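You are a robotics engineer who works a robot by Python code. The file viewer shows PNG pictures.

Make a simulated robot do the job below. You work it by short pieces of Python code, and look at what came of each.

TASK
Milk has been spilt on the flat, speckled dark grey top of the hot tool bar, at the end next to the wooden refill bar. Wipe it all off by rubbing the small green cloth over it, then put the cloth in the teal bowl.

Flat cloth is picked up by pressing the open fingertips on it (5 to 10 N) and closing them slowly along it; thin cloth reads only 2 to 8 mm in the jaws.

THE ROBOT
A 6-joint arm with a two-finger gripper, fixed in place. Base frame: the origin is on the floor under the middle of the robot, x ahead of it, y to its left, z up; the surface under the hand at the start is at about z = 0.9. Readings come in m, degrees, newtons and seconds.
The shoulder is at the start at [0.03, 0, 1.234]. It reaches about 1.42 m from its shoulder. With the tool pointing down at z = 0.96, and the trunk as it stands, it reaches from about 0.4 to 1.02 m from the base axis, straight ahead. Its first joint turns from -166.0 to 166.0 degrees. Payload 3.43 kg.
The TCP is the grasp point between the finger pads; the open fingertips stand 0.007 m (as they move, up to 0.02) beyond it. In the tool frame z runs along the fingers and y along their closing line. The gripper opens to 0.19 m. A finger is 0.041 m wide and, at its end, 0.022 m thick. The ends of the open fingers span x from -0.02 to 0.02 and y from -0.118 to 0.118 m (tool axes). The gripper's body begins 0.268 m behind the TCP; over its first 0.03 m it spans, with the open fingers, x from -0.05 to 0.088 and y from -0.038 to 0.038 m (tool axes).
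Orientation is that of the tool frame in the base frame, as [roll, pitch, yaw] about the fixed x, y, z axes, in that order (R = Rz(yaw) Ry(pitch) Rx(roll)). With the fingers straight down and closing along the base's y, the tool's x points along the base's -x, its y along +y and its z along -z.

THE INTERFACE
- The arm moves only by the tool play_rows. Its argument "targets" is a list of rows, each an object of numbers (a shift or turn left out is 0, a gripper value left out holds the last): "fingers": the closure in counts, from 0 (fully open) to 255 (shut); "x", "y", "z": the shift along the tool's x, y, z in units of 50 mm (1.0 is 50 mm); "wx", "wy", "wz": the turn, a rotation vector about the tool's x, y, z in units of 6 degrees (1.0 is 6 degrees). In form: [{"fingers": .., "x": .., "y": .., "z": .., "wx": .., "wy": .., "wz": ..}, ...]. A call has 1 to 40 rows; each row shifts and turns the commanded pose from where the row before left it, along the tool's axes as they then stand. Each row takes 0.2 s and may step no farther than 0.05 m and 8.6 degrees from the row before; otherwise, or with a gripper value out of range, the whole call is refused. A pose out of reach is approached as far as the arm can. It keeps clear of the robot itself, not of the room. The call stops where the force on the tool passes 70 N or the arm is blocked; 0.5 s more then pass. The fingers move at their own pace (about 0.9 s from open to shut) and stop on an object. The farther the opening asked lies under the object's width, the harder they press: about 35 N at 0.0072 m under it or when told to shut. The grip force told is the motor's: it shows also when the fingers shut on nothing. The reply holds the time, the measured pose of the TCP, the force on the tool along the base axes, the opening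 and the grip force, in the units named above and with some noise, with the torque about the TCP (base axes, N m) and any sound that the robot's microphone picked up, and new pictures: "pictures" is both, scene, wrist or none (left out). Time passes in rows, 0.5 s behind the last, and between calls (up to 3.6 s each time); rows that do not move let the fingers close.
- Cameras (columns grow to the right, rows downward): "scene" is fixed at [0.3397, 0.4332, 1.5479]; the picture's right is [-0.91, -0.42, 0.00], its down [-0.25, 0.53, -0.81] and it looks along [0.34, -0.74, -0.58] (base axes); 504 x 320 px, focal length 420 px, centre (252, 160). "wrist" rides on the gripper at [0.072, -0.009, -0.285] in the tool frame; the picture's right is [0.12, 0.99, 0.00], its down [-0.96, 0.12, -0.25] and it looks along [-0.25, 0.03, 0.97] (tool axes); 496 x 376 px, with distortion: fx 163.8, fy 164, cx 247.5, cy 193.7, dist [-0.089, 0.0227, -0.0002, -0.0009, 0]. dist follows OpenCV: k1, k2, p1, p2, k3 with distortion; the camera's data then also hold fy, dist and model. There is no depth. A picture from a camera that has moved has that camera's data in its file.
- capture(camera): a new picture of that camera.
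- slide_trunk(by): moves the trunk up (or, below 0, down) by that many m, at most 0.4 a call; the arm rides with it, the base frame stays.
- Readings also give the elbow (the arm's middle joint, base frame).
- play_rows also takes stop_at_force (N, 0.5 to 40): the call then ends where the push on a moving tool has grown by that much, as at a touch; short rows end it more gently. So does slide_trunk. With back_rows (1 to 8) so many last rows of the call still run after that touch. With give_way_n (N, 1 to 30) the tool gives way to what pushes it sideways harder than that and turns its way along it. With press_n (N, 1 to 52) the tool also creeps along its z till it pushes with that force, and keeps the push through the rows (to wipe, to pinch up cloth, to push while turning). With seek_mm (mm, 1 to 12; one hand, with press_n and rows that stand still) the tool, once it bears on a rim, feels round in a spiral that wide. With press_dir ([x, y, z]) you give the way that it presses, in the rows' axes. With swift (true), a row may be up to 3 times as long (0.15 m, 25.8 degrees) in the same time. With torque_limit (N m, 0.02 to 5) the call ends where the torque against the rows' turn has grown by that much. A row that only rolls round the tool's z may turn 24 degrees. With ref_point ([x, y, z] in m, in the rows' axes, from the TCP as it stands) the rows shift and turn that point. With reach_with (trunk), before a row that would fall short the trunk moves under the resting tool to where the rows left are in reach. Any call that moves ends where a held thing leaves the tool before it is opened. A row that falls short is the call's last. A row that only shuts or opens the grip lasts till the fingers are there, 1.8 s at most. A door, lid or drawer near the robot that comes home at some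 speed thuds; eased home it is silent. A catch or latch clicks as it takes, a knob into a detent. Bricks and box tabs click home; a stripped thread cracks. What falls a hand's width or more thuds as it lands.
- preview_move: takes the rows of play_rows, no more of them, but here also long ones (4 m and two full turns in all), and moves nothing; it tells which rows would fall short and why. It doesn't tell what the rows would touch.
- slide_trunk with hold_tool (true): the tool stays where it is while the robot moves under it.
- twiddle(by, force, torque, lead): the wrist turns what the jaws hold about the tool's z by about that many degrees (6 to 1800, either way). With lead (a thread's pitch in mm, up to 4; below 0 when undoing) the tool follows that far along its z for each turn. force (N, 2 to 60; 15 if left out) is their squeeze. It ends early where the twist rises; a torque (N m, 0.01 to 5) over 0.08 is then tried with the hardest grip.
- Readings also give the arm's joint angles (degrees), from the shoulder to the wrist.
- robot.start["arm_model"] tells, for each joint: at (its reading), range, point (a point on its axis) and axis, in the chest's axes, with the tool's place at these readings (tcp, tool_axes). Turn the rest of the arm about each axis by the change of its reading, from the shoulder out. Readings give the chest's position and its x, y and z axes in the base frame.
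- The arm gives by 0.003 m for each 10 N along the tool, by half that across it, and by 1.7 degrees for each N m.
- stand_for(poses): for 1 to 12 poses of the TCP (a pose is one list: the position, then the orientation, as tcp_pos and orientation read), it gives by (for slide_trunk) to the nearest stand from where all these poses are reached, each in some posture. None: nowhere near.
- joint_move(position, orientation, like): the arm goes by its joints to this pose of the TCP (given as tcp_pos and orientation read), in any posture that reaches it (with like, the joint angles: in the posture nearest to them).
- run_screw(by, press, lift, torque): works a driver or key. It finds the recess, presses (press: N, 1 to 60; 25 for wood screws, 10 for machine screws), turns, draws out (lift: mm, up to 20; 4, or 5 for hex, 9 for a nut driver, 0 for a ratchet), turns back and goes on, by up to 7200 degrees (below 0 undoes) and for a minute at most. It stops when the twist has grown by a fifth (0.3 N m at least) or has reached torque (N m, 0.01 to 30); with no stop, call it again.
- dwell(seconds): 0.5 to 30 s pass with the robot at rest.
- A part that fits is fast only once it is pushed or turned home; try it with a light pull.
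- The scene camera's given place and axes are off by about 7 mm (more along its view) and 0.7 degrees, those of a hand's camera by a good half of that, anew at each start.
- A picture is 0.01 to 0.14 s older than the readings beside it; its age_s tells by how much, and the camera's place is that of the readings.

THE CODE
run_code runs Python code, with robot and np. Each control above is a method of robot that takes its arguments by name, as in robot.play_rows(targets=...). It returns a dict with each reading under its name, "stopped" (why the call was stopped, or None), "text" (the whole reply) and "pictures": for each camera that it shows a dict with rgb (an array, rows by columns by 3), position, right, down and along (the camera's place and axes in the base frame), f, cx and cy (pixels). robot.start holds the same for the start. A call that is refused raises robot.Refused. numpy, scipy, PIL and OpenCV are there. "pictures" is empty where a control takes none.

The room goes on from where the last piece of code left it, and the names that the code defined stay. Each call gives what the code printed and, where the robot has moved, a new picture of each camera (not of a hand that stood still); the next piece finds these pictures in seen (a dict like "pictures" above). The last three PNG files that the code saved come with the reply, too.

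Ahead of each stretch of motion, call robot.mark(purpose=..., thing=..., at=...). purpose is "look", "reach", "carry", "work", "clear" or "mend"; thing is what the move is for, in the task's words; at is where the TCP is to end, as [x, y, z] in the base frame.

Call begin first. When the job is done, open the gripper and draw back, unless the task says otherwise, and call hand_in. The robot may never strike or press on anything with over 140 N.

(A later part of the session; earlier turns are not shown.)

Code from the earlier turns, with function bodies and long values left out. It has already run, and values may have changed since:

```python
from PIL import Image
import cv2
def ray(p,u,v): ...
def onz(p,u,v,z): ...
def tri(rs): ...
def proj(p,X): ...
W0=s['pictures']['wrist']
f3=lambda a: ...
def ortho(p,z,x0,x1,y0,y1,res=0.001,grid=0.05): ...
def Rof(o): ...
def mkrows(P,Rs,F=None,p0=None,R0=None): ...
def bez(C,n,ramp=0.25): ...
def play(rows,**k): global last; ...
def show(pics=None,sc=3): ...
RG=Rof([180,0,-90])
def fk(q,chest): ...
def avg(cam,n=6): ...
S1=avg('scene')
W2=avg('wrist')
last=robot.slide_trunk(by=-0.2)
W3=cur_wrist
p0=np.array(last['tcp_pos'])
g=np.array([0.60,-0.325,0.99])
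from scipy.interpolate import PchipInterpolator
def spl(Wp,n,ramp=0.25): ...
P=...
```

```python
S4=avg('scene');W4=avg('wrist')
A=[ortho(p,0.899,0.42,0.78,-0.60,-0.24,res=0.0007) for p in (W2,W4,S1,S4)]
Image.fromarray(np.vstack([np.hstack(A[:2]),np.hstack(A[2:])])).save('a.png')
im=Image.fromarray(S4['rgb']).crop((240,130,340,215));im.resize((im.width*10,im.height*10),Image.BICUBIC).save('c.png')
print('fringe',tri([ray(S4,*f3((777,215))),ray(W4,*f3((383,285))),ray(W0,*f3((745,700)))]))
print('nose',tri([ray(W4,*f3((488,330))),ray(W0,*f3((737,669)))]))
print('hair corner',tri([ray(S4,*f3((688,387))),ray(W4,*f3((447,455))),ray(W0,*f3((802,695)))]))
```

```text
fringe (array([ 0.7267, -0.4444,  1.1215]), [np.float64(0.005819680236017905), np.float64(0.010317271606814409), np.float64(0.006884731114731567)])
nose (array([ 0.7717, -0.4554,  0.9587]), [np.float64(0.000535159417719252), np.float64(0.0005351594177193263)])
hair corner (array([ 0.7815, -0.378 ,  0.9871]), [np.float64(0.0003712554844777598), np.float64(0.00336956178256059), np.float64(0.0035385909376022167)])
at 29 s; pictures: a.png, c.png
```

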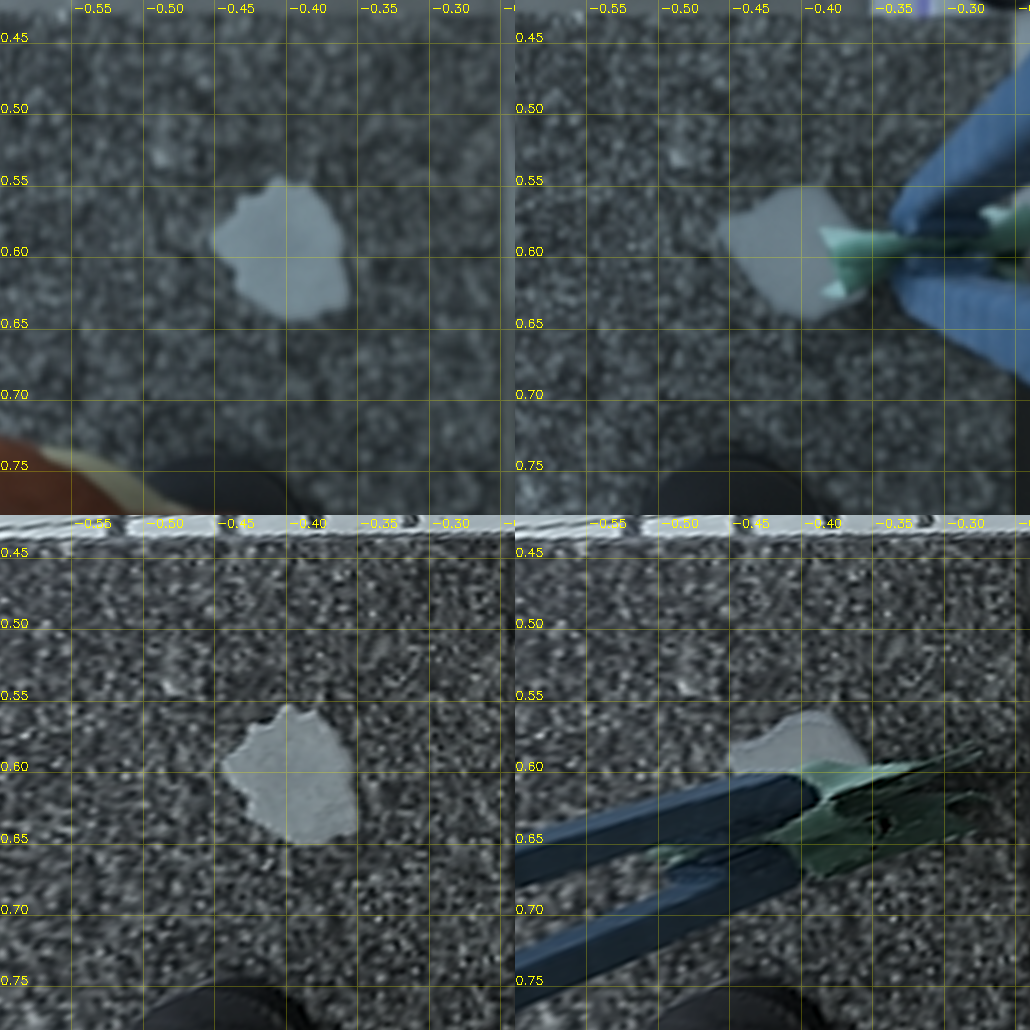

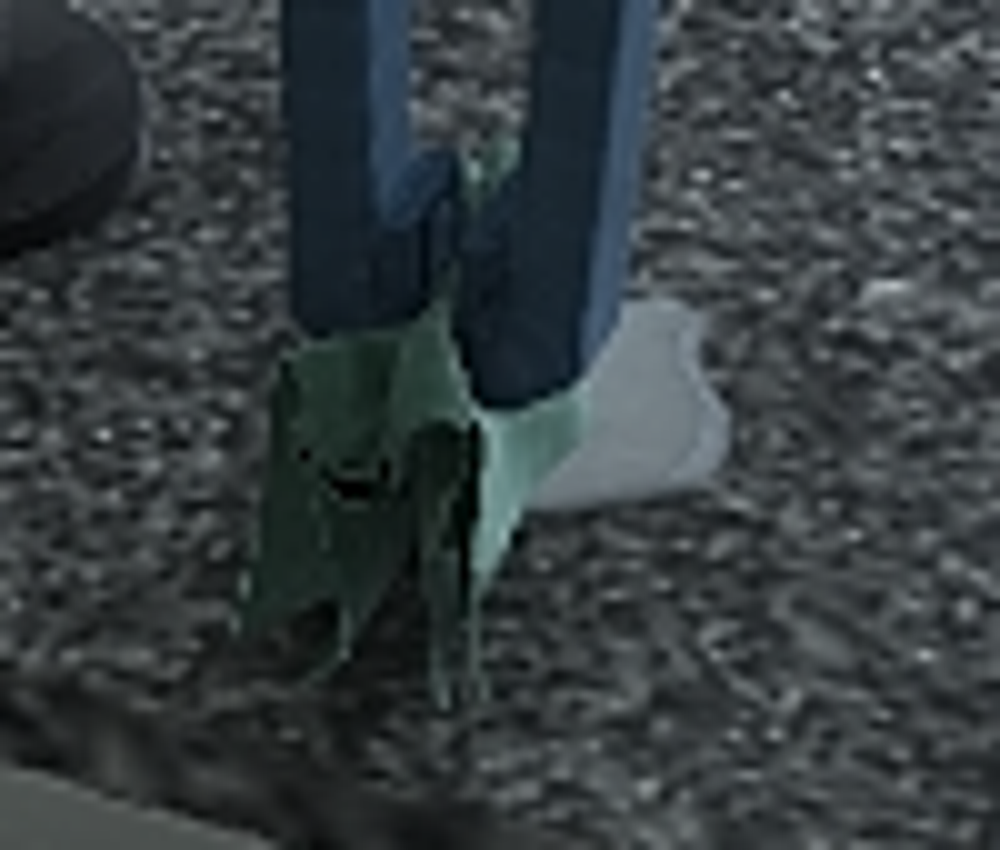

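```python
robot.mark(purpose='work',thing='milk on the hot tool bar, with the small green cloth',at=[0.532,-0.36,0.922])
p0=np.array(last['tcp_pos']);g=np.array([0.535,-0.358,0.934])
P,sv=bez([p0,[0.575,-0.345,0.96],g],8,0.3)
play(mkrows(P,RG,F=[255]*len(P)))
p0=np.array(last['tcp_pos'])
P=[p0+[-0.001*(i+1),0,-0.004*(i+1)] for i in range(6)]
play(mkrows(P,RG),stop_at_force=4)
show()
```

```text
clock: 31.4
tcp_pos: [0.5357, -0.3556, 0.9349]
orientation: [179.9, 0.1, -90.1]
force: [0.6, 0.0, 0.3]
moment: [0.05, 0.02, -0.01]
gripper_width: 0.0061
grasp_force: 5.1
joint angles: [35.2, 19.9, 0.0, 104.0, 0.0, 56.2, -125.1]
elbow: [0.2246, -0.1336, 1.557]
joints allow a turn about the tool's z of: [290.0, -40.0]
trunk travel left (down, up): [-0.011, 0.429]
chest position: [0.0005, -0.0011, 1.0335]
chest axes: [[1.0, 0.0, -0.0008], [0.0, 1.0, 0.0002], [0.0008, -0.0002, 1.0]]
stops so far: 1
clock: 32.9
tcp_pos: [0.5313, -0.3581, 0.9239]
orientation: [179.9, 0.1, -90.1]
force: [-0.5, -0.4, 2.2]
moment: [0.01, -0.02, 0.0]
gripper_width: 0.0061
grasp_force: 5.7
joint angles: [35.4, 20.3, 0.0, 105.0, 0.0, 54.8, -125.3]
elbow: [0.2267, -0.1404, 1.5541]
joints allow a turn about the tool's z of: [290.0, -40.0]
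trunk travel left (down, up): [-0.011, 0.429]
chest position: [0.0002, -0.0009, 1.0335]
chest axes: [[1.0, 0.0, -0.0005], [0.0, 1.0, 0.0], [0.0005, 0.0, 1.0]]
stops so far: 1
stopped in row 5: the force on the tool changed by as much as was asked; the commanded pose now lies on the row's line, as far along as the tool got
at 33 s; pictures: scene, wrist, scene.png, wrist.png
```

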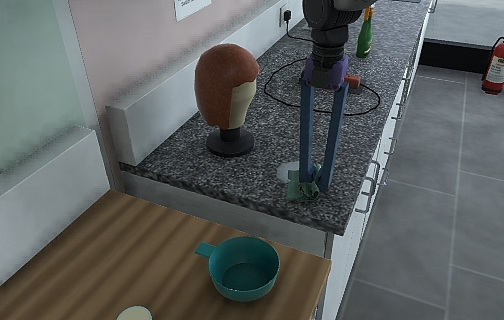

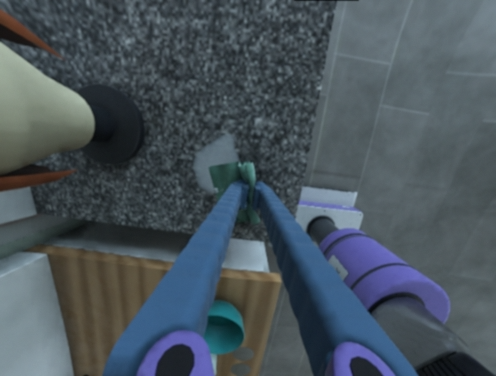

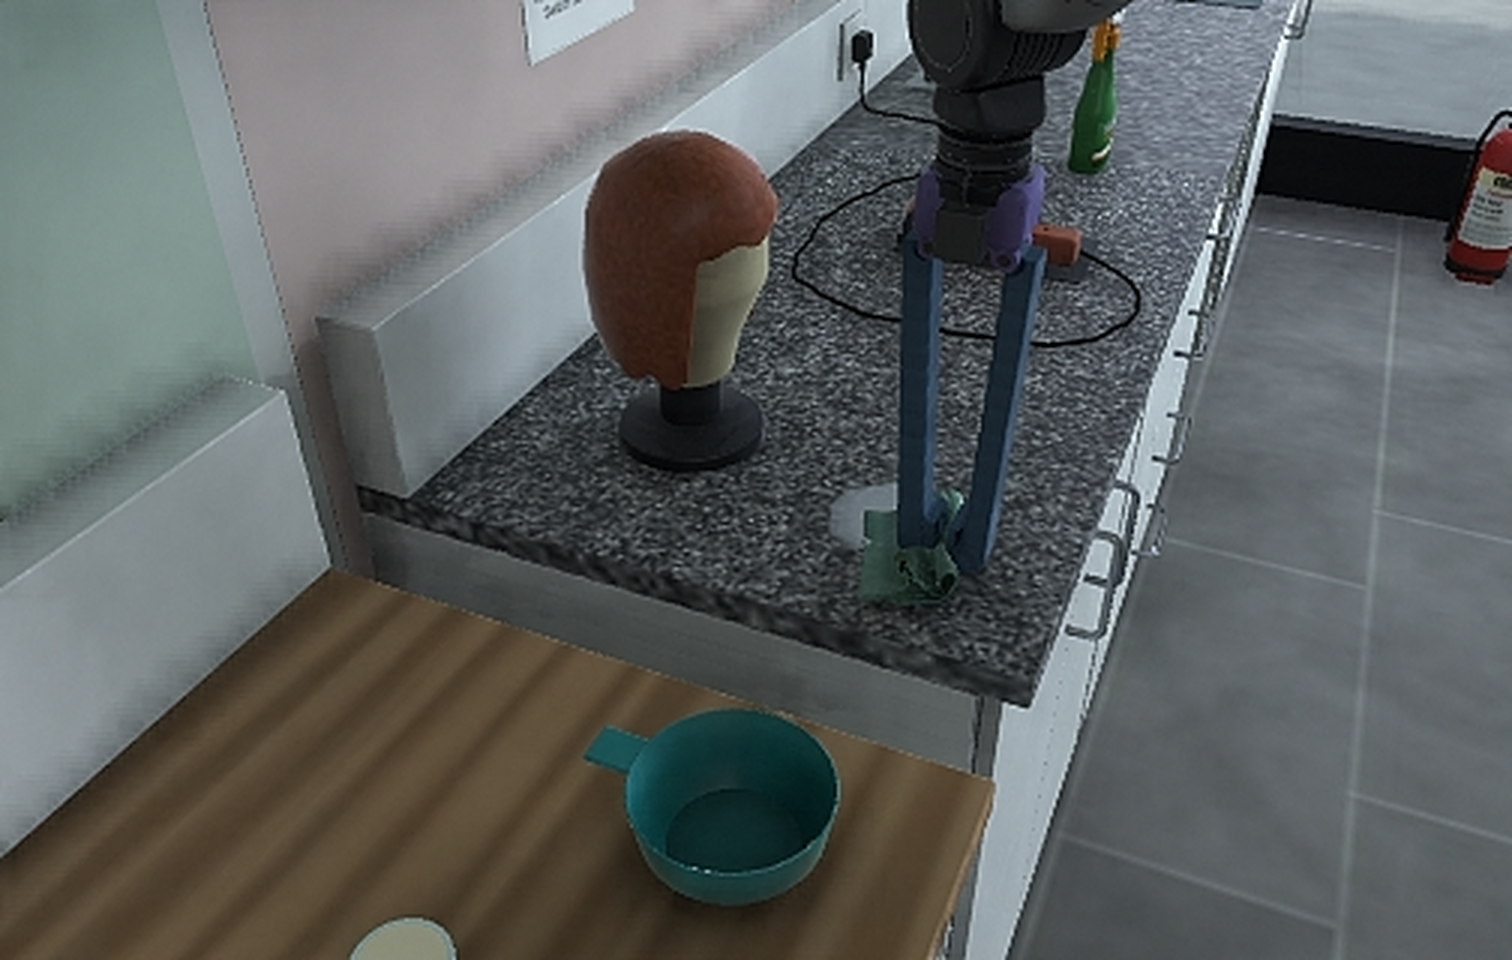

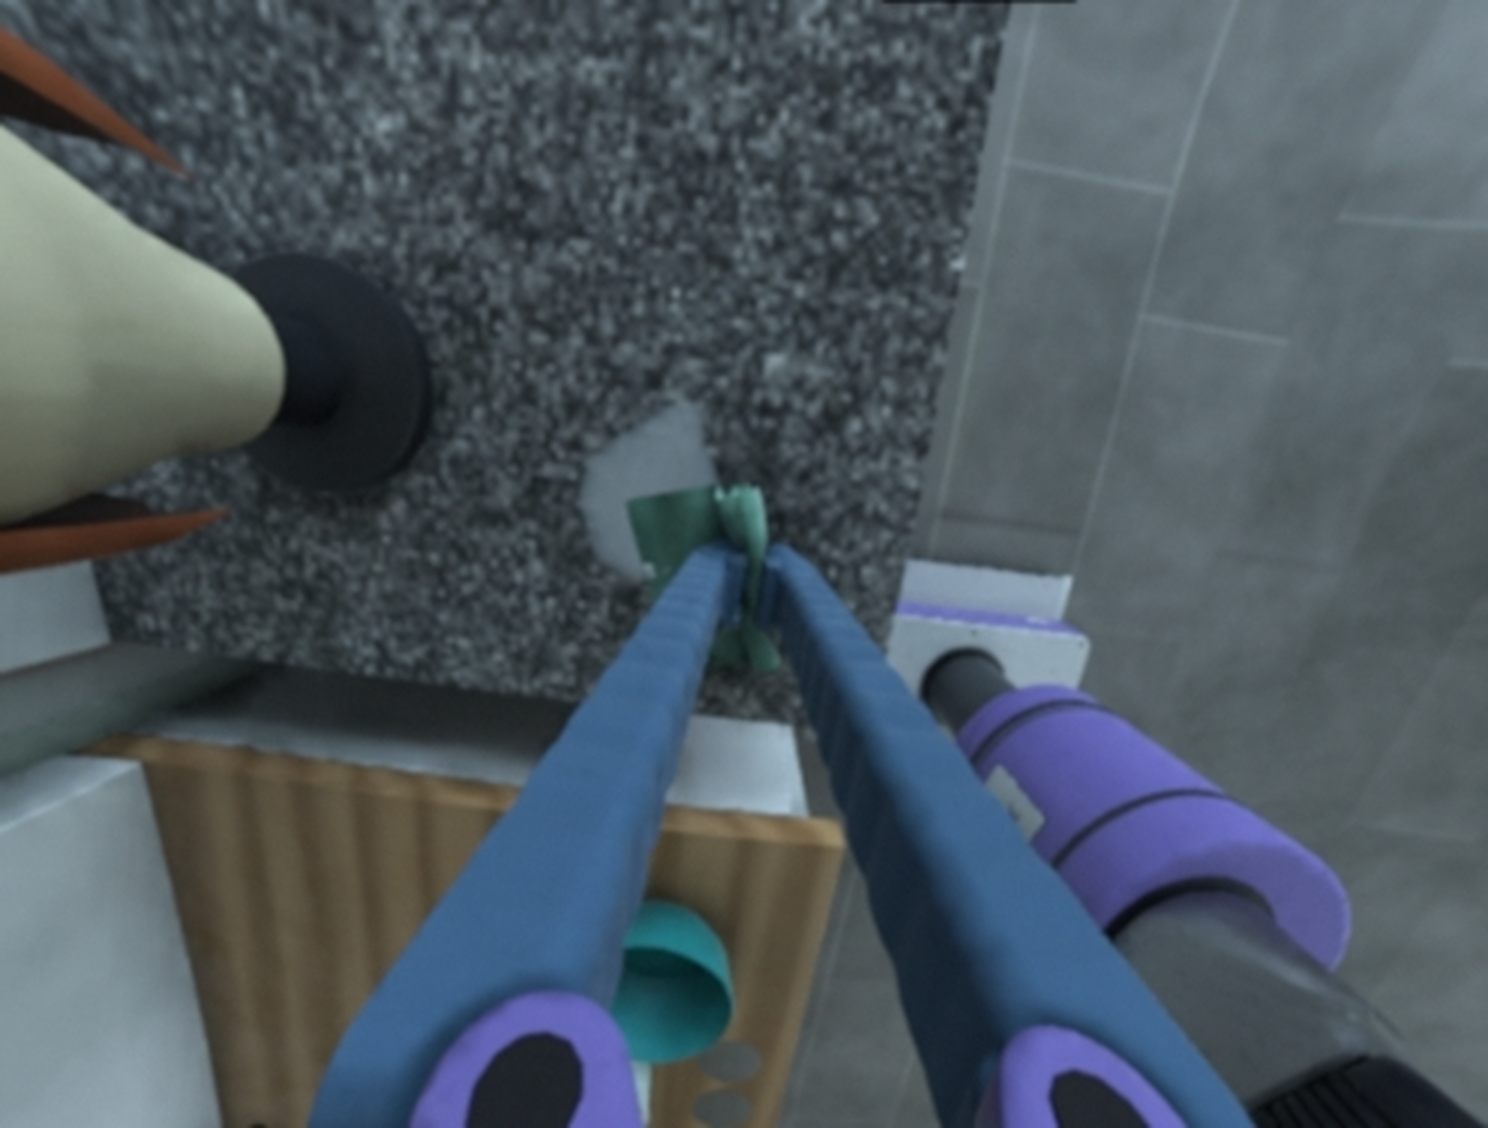

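```python
def rub(Wp,n,press=7,ramp=0.12):
    p0=np.array(last['tcp_pos']);R0=Rof(last['orientation'])
    P,sv=spl([p0]+[[w[0],w[1],p0[2]] for w in Wp],n,ramp)
    robot.mark(purpose='work',thing='milk on the hot tool bar, with the small green cloth',at=[float(v) for v in P[-1]])
    return play(mkrows(P,RG,F=[255]*n,R0=RG),press_n=press)
rub([(0.58,-0.358),(0.628,-0.358),(0.638,-0.369),(0.628,-0.38),(0.58,-0.38),(0.532,-0.38),(0.522,-0.391)],20)
show()
```

```text
clock: 37.2
tcp_pos: [0.5227, -0.3904, 0.9229]
orientation: [-179.9, 0.2, -90.2]
force: [2.0, 2.6, 7.7]
moment: [0.05, -0.14, 0.05]
gripper_width: 0.0061
grasp_force: 6.0
joint angles: [38.5, 21.4, 0.0, 103.4, 0.4, 55.1, -128.6]
elbow: [0.2289, -0.1574, 1.5455]
joints allow a turn about the tool's z of: [300.0, -40.0]
trunk travel left (down, up): [-0.011, 0.429]
chest position: [0.0001, -0.0008, 1.0336]
chest axes: [[1.0, 0.0, -0.0004], [0.0, 1.0, -0.0001], [0.0004, 0.0001, 1.0]]
stops so far: 1
at 37 s; pictures: scene, wrist, scene.png, wrist.png
```

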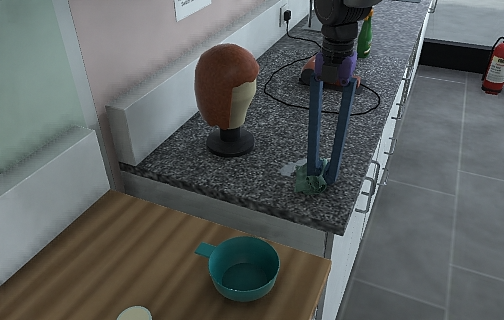

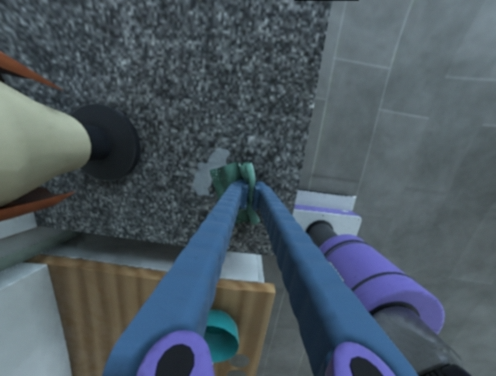

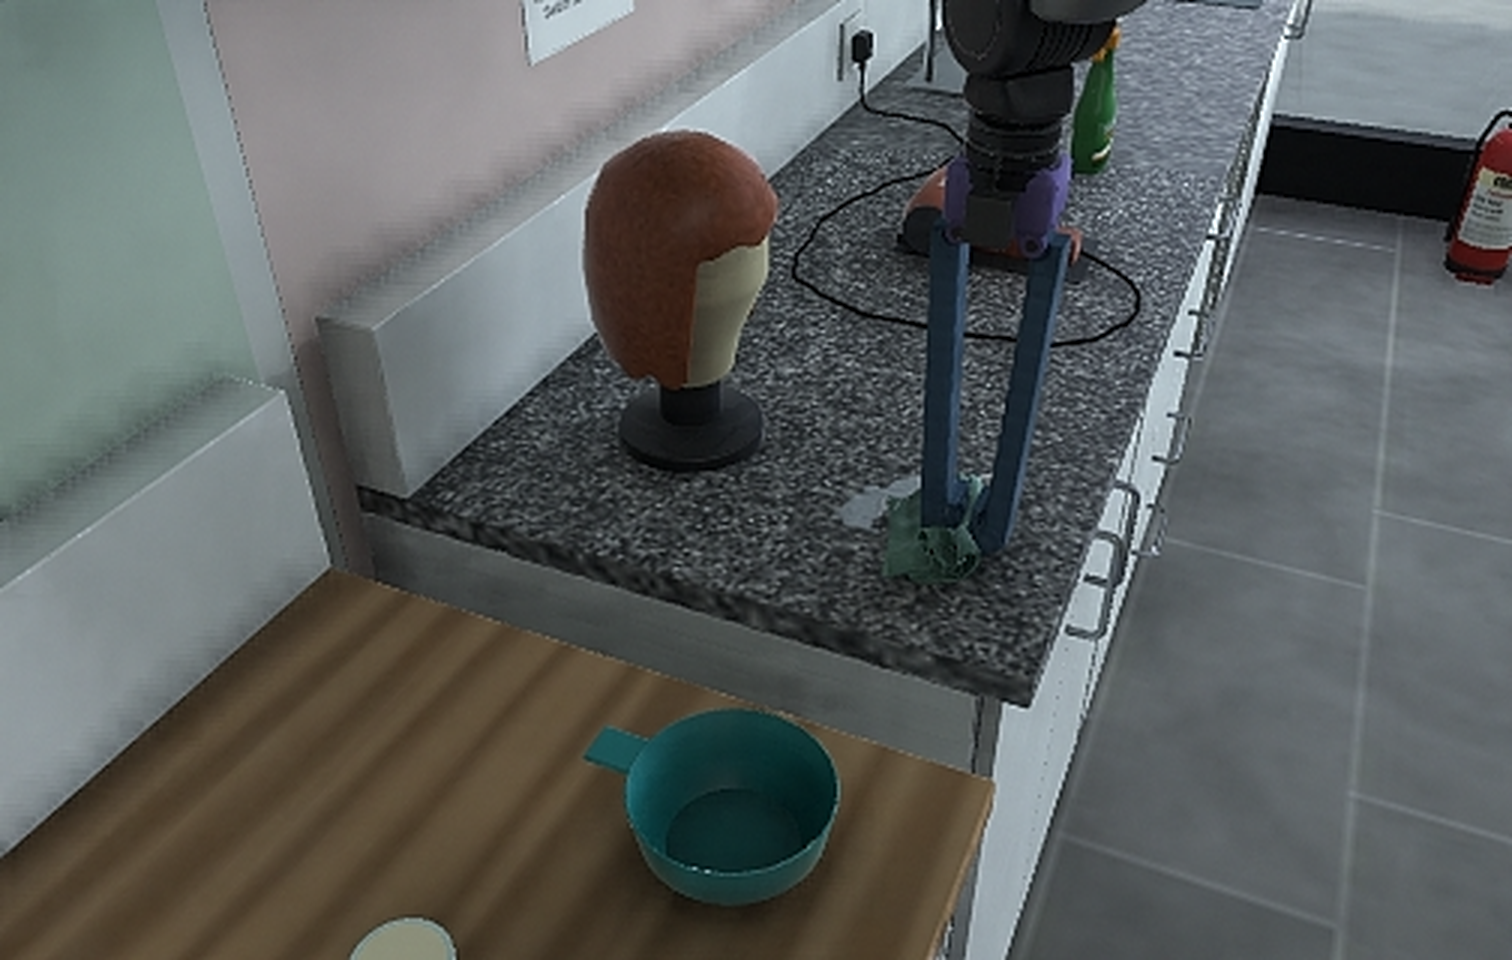

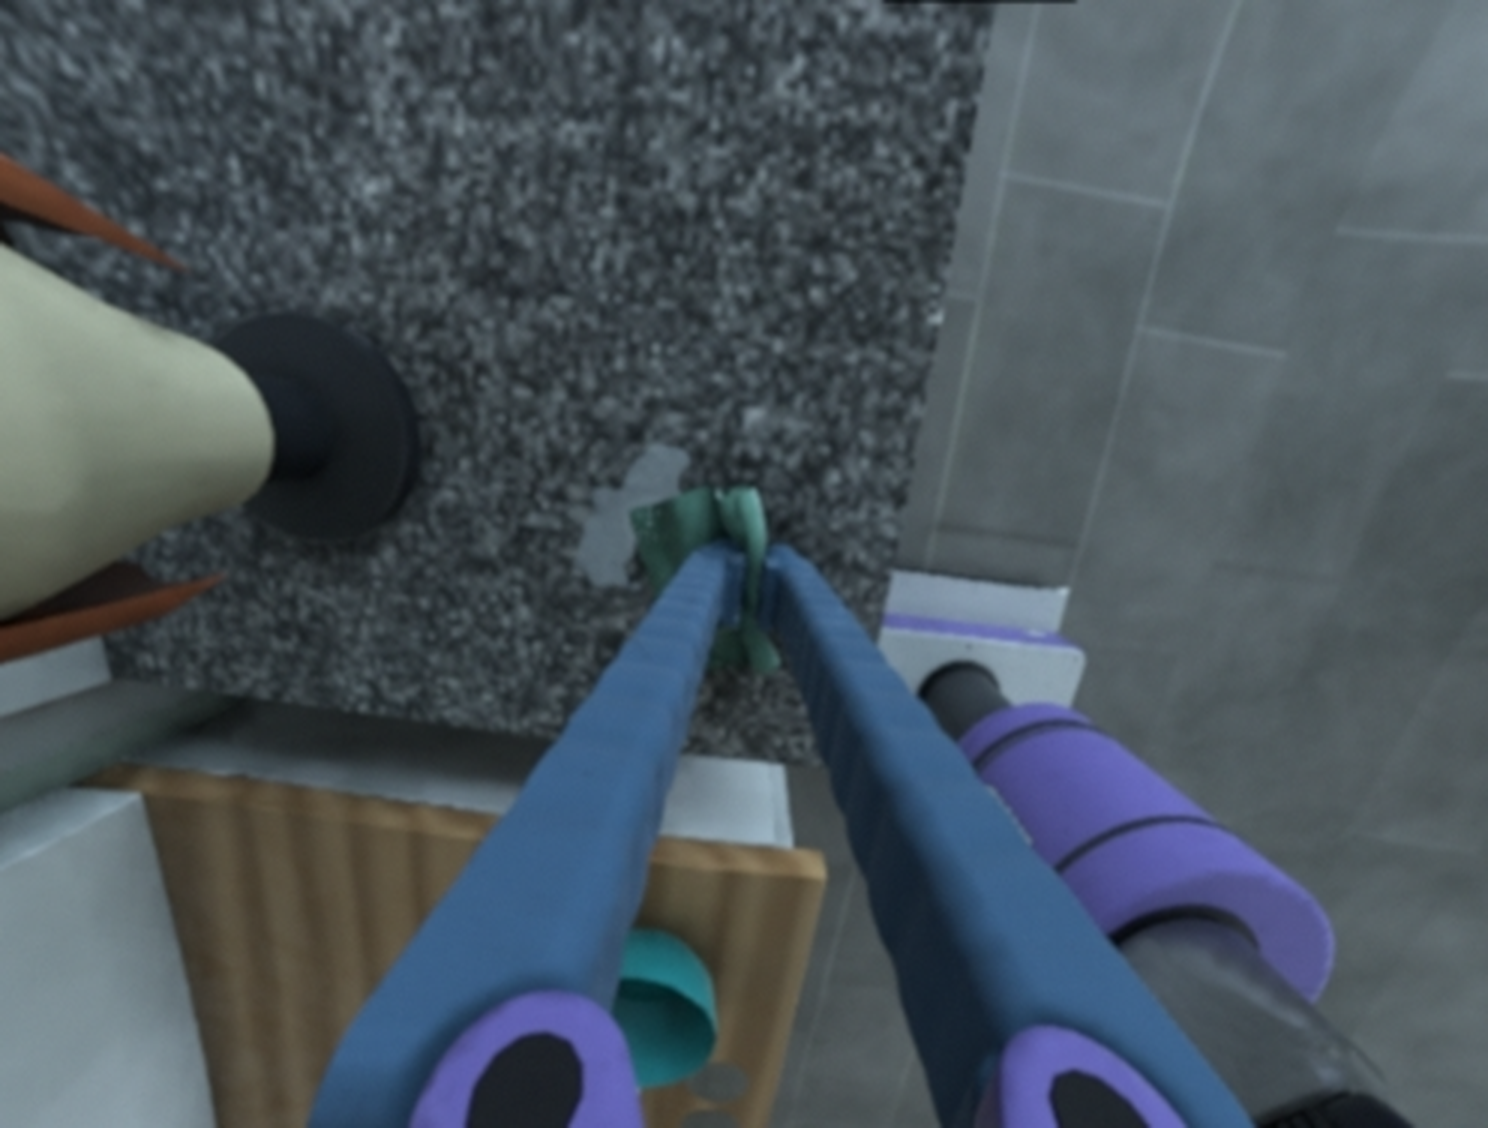

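```python
Wp=[]
for k,y in enumerate([-0.402,-0.424,-0.446,-0.468]):
    xs=[0.532,0.58,0.628] if k%2==0 else [0.628,0.58,0.532]
    Wp+=[(x,y) for x in xs]+[((0.638 if k%2==0 else 0.522),y-0.011)]
Wp[-1]=(0.51,-0.472)
rub(Wp,40,ramp=0.06)
show()
```

```text
clock: 45.7
tcp_pos: [0.5118, -0.472, 0.9216]
orientation: [-179.3, 0.2, -90.0]
force: [3.0, 0.2, 8.8]
moment: [0.05, -0.19, 0.03]
gripper_width: 0.0061
grasp_force: 6.0
joint angles: [44.8, 25.3, 0.0, 97.0, 0.7, 57.3, -135.1]
elbow: [0.2293, -0.2003, 1.5285]
joints allow a turn about the tool's z of: [300.0, -30.0]
trunk travel left (down, up): [-0.011, 0.429]
chest position: [0.0001, -0.0008, 1.0336]
chest axes: [[1.0, 0.0, -0.0004], [0.0, 1.0, -0.0001], [0.0004, 0.0001, 1.0]]
stops so far: 1
at 46 s; pictures: scene, wrist, scene.png, wrist.png
```

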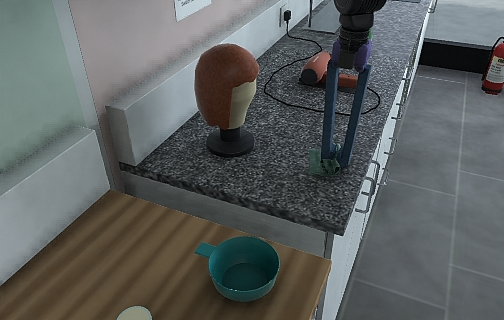

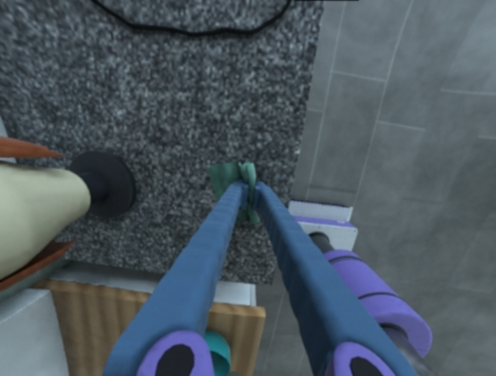

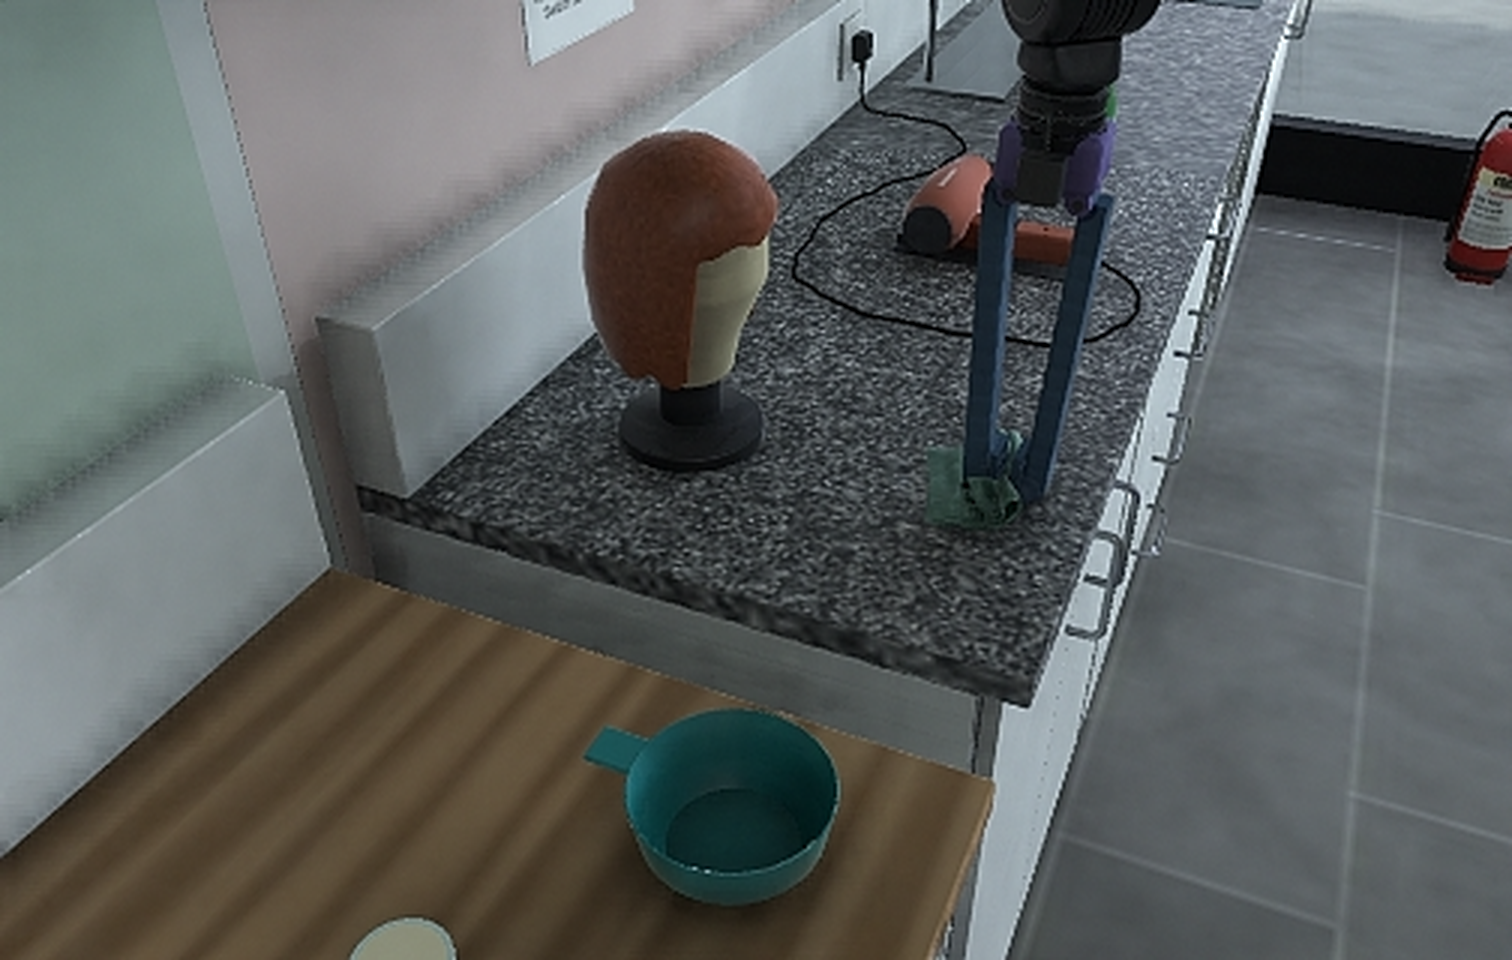

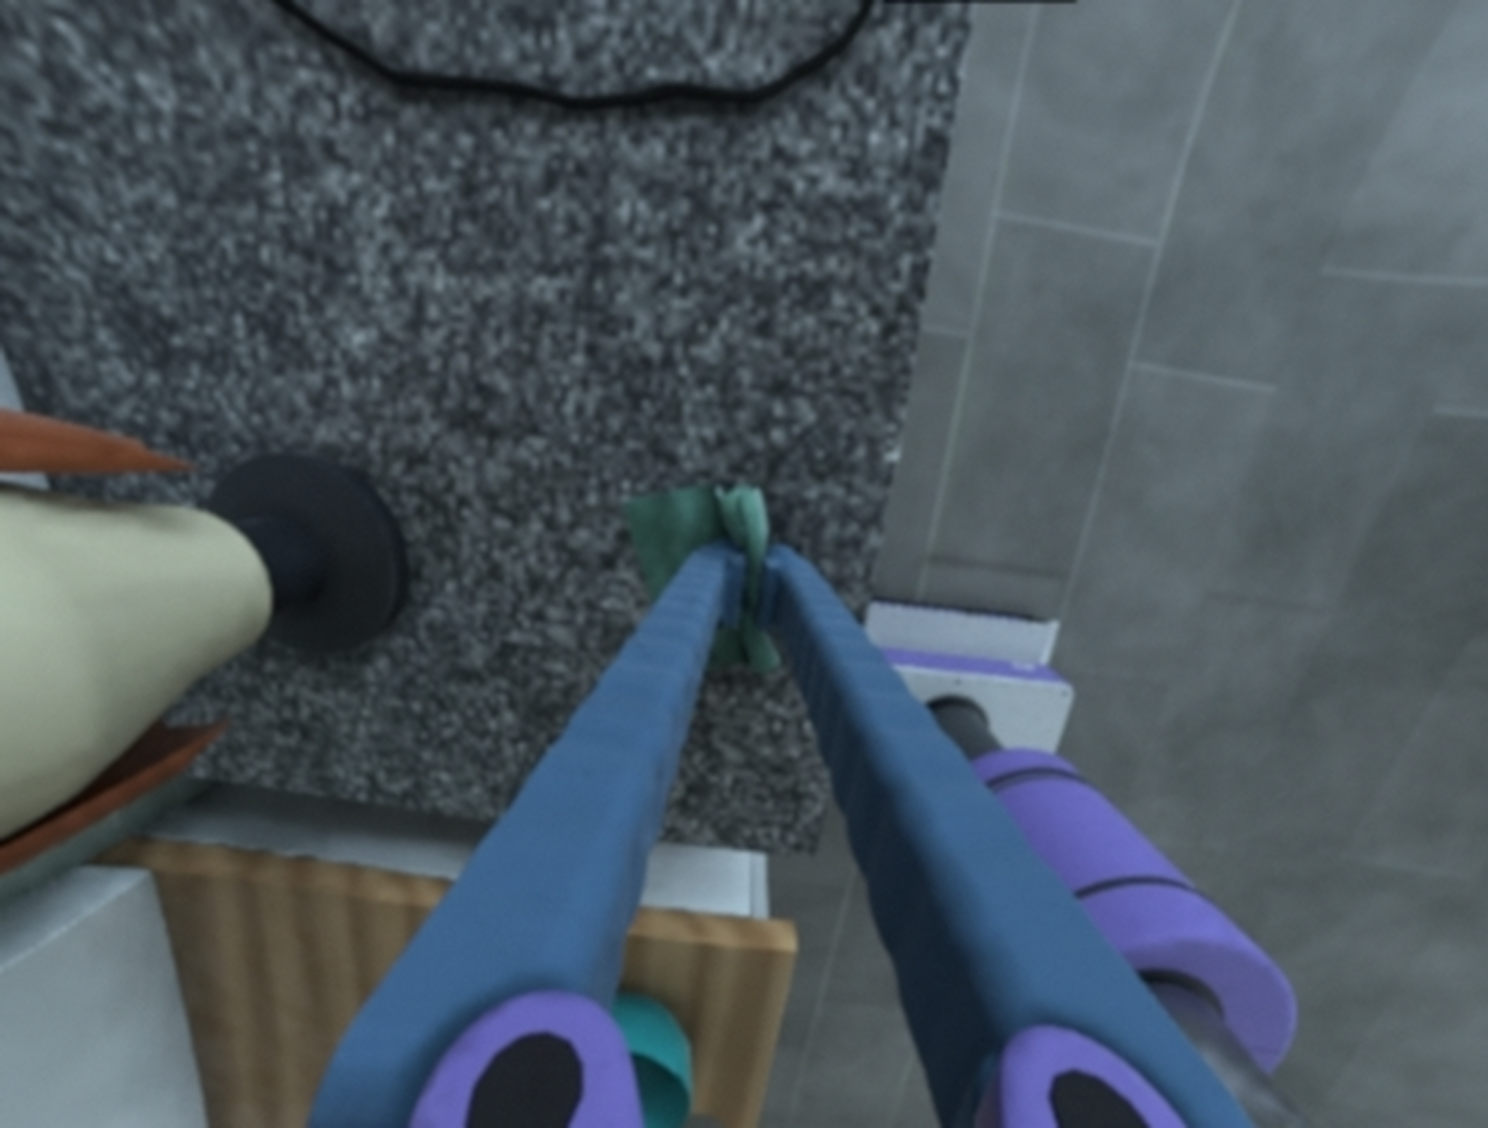

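```python
S5=avg('scene',10);W5=avg('wrist',8)
A=[ortho(p,0.899,0.42,0.78,-0.60,-0.24,res=0.0007,grid=0) for p in (W4,W5,S1,S5)]
Image.fromarray(np.clip(np.vstack([np.hstack(A[:2]),np.hstack(A[2:])])*1.6,0,255).astype(np.uint8)).save('a.png')
def diffpic(Sa,Sb,name):
    a=Sa['rgb'].astype(float);b=Sb['rgb'].astype(float)
    k=a[120:140,270:310].mean()/b[120:140,270:310].mean()
    d=np.clip(128+(b*k-a)*4,0,255).astype(np.uint8)
    c=lambda im:cv2.resize(np.ascontiguousarray(im[135:215,245:365]),None,fx=7,fy=7,interpolation=cv2.INTER_CUBIC)
    Image.fromarray(np.vstack([c(d),c(np.clip(b*1.7,0,255).astype(np.uint8))])).save(name)
diffpic(S1,S5,'b.png')
```

```text
at 46 s; pictures: a.png, b.png
```

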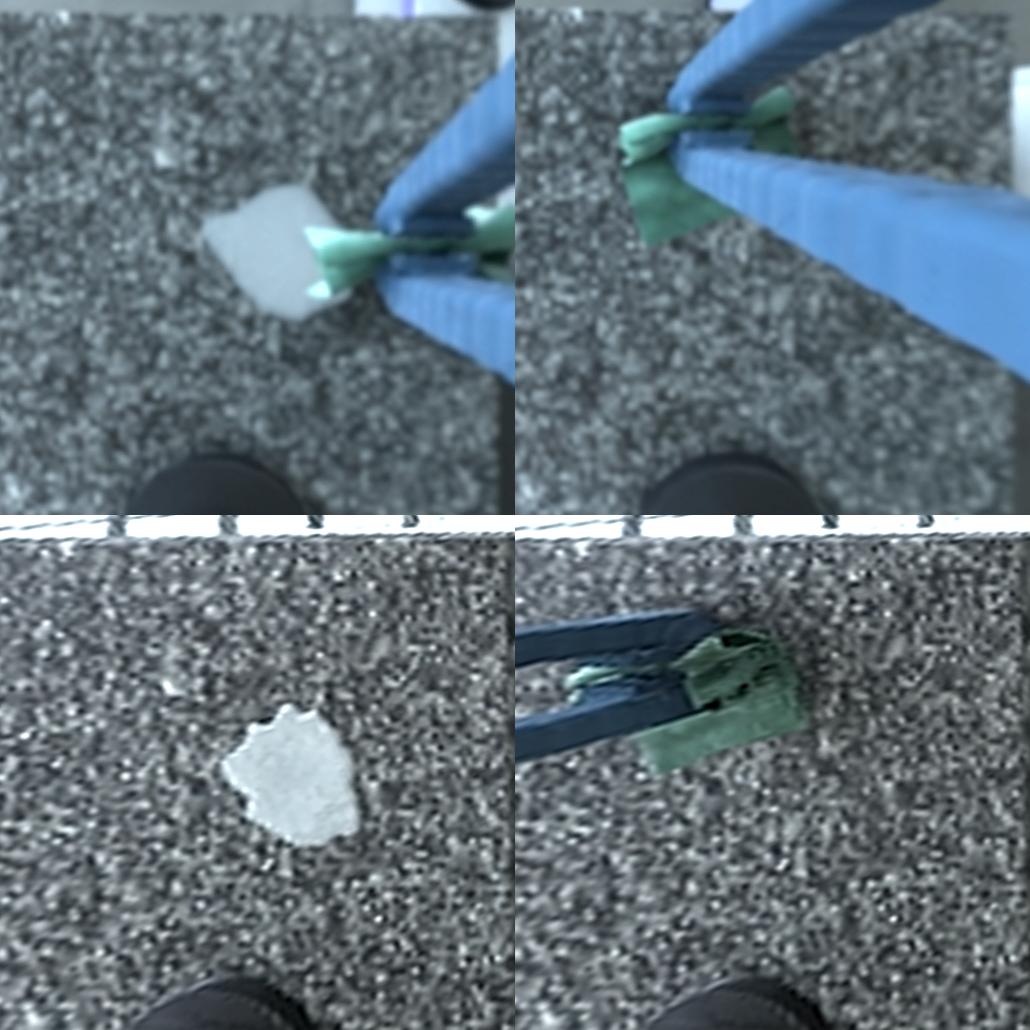

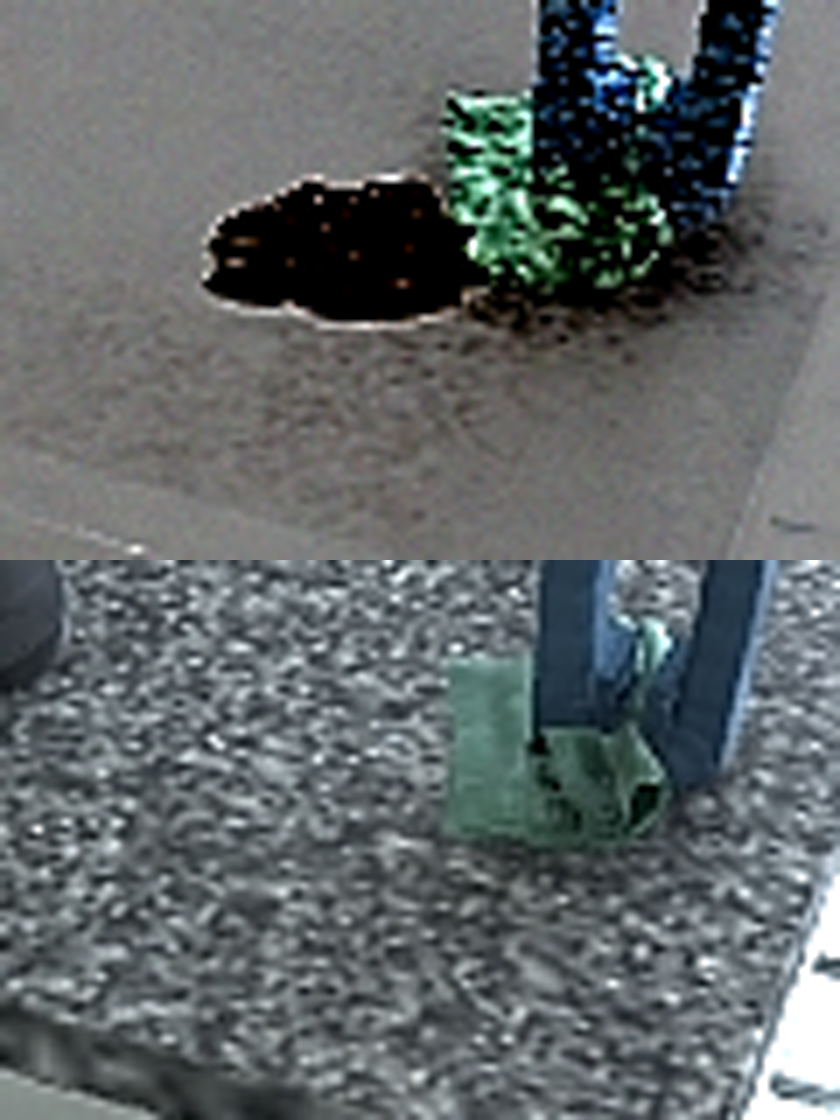

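```python
res=0.001
def hp(im):
    g=im.astype(np.float32).mean(2);return (cv2.GaussianBlur(g,(0,0),1.5)/ (cv2.GaussianBlur(g,(0,0),12)+1)-1)
x0,y0=0.43,-1.2
O5=ortho(W5,0.899,x0,0.99,y0,-0.25,res,0);OS=ortho(S5,0.899,x0,0.99,y0,-0.25,res,0);O4=ortho(W4,0.899,x0,0.99,y0,-0.25,res,0);O0=ortho(W0,0.899,x0,0.99,y0,-0.25,res,0)
def cut(O,xa,xb,ya,yb): return O[int(round((xa-x0)/res)):int(round((xb-x0)/res)),int(round((ya-y0)/res)):int(round((yb-y0)/res))]
T=cut(hp(O5),0.615,0.70,-0.47,-0.385)
for nm,O in (('W5',O5),('W4',O4),('W0',O0)):
    for fl,TT in (('none',T),('fx',T[::-1]),('fy',T[:,::-1]),('fxy',T[::-1,::-1])):
        r=cv2.matchTemplate(hp(O),np.ascontiguousarray(TT),cv2.TM_CCOEFF_NORMED);out=[]
        for _ in range(3):
            i,j=np.unravel_index(r.argmax(),r.shape);out.append((round(float(r[i,j]),2),round(x0+i*res-0.615,3),round(y0+j*res+0.47,3)));r[max(0,i-10):i+10,max(0,j-10):j+10]=0
        print(nm,fl,[tuple(float(v) for v in o) for o in out])
im=Image.fromarray(np.clip(W5['rgb']*1.7,0,255).astype(np.uint8)).crop((140,140,280,270));im.resize((im.width*8,im.height*8),Image.BICUBIC).save('c.png')
```

```text
W5 none [(1.0, 0.0, 0.0), (0.32, 0.229, 0.113), (0.31, -0.179, -0.119)]
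W5 fx [(0.41, 0.008, 0.0), (0.31, -0.141, -0.193), (0.29, -0.011, 0.048)]
W5 fy [(0.34, -0.152, -0.234), (0.33, -0.15, 0.061), (0.3, 0.125, -0.092)]
W5 fxy [(0.32, -0.176, 0.101), (0.31, 0.01, 0.078), (0.29, -0.161, -0.183)]
W4 none [(0.85, 0.001, 0.0), (0.28, 0.119, -0.066), (0.28, 0.138, 0.067)]
W4 fx [(0.47, 0.009, 0.001), (0.32, -0.139, -0.191), (0.3, 0.226, 0.093)]
W4 fy [(0.33, 0.136, 0.033), (0.27, -0.133, -0.088), (0.27, 0.191, 0.072)]
W4 fxy [(0.32, 0.01, 0.078), (0.3, 0.259, -0.119), (0.29, -0.159, -0.181)]
W0 none [(0.69, 0.003, 0.001), (0.38, -0.157, -0.575), (0.35, -0.129, -0.572)]
W0 fx [(0.46, 0.011, 0.001), (0.37, -0.137, -0.191), (0.34, 0.008, 0.028)]
W0 fy [(0.39, 0.245, -0.397), (0.38, 0.189, -0.426), (0.37, -0.149, -0.232)]
W0 fxy [(0.39, -0.173, 0.102), (0.36, 0.192, -0.616), (0.36, 0.013, 0.079)]
at 46 s; pictures: c.png
```

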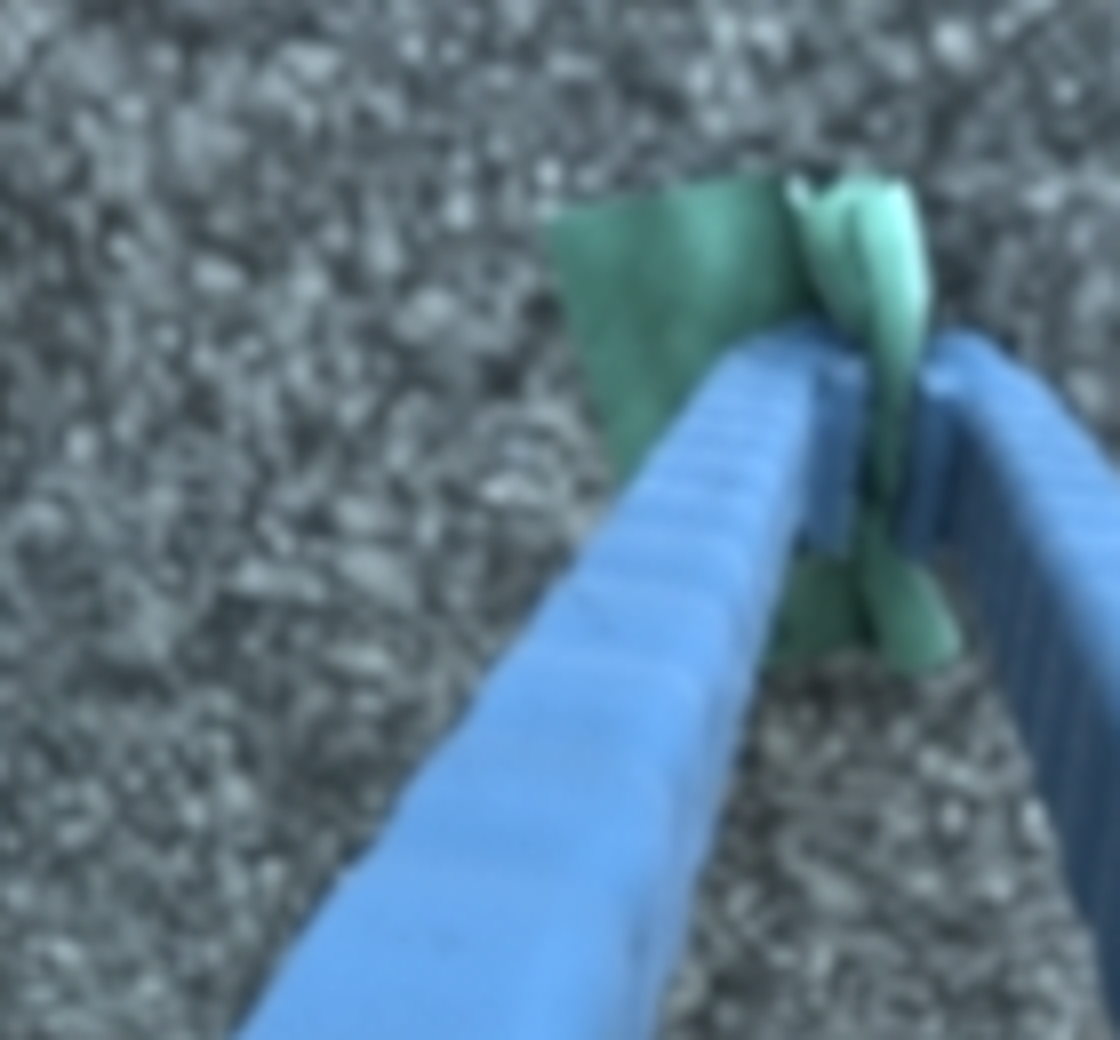

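```python
Wp=[(0.532,-0.455),(0.58,-0.442),(0.628,-0.435),(0.638,-0.424),(0.628,-0.412),(0.58,-0.414),(0.532,-0.416),(0.522,-0.403),(0.532,-0.391),(0.58,-0.391),(0.628,-0.391),(0.638,-0.379),(0.628,-0.366),(0.58,-0.367),(0.532,-0.366),(0.505,-0.36)]
rub(Wp,40,ramp=0.06)
S6=avg('scene',10);W6=avg('wrist',8)
diffpic(S5,S6,'b.png')
A=[ortho(p,0.899,0.42,0.78,-0.60,-0.24,res=0.0007,grid=0) for p in (W4,W6,W5,S6)]
Image.fromarray(np.clip(np.vstack([np.hstack(A[:2]),np.hstack(A[2:])])*1.6,0,255).astype(np.uint8)).save('a.png')
diffpic(S1,S6,'c.png')
```

```text
clock: 54.4
tcp_pos: [0.5067, -0.3605, 0.9217]
orientation: [-179.4, 0.1, -90.2]
force: [2.9, -0.4, 6.0]
moment: [-0.03, -0.15, -0.04]
gripper_width: 0.0061
grasp_force: 5.7
joint angles: [37.5, 18.4, 0.0, 108.5, 0.6, 52.8, -127.7]
elbow: [0.2079, -0.1361, 1.5626]
joints allow a turn about the tool's z of: [300.0, -40.0]
trunk travel left (down, up): [-0.011, 0.429]
chest position: [0.0002, -0.0009, 1.0336]
chest axes: [[1.0, 0.0, -0.0005], [0.0, 1.0, 0.0], [0.0005, 0.0, 1.0]]
stops so far: 1
at 54 s; pictures: scene, wrist, b.png, a.png, c.png
```

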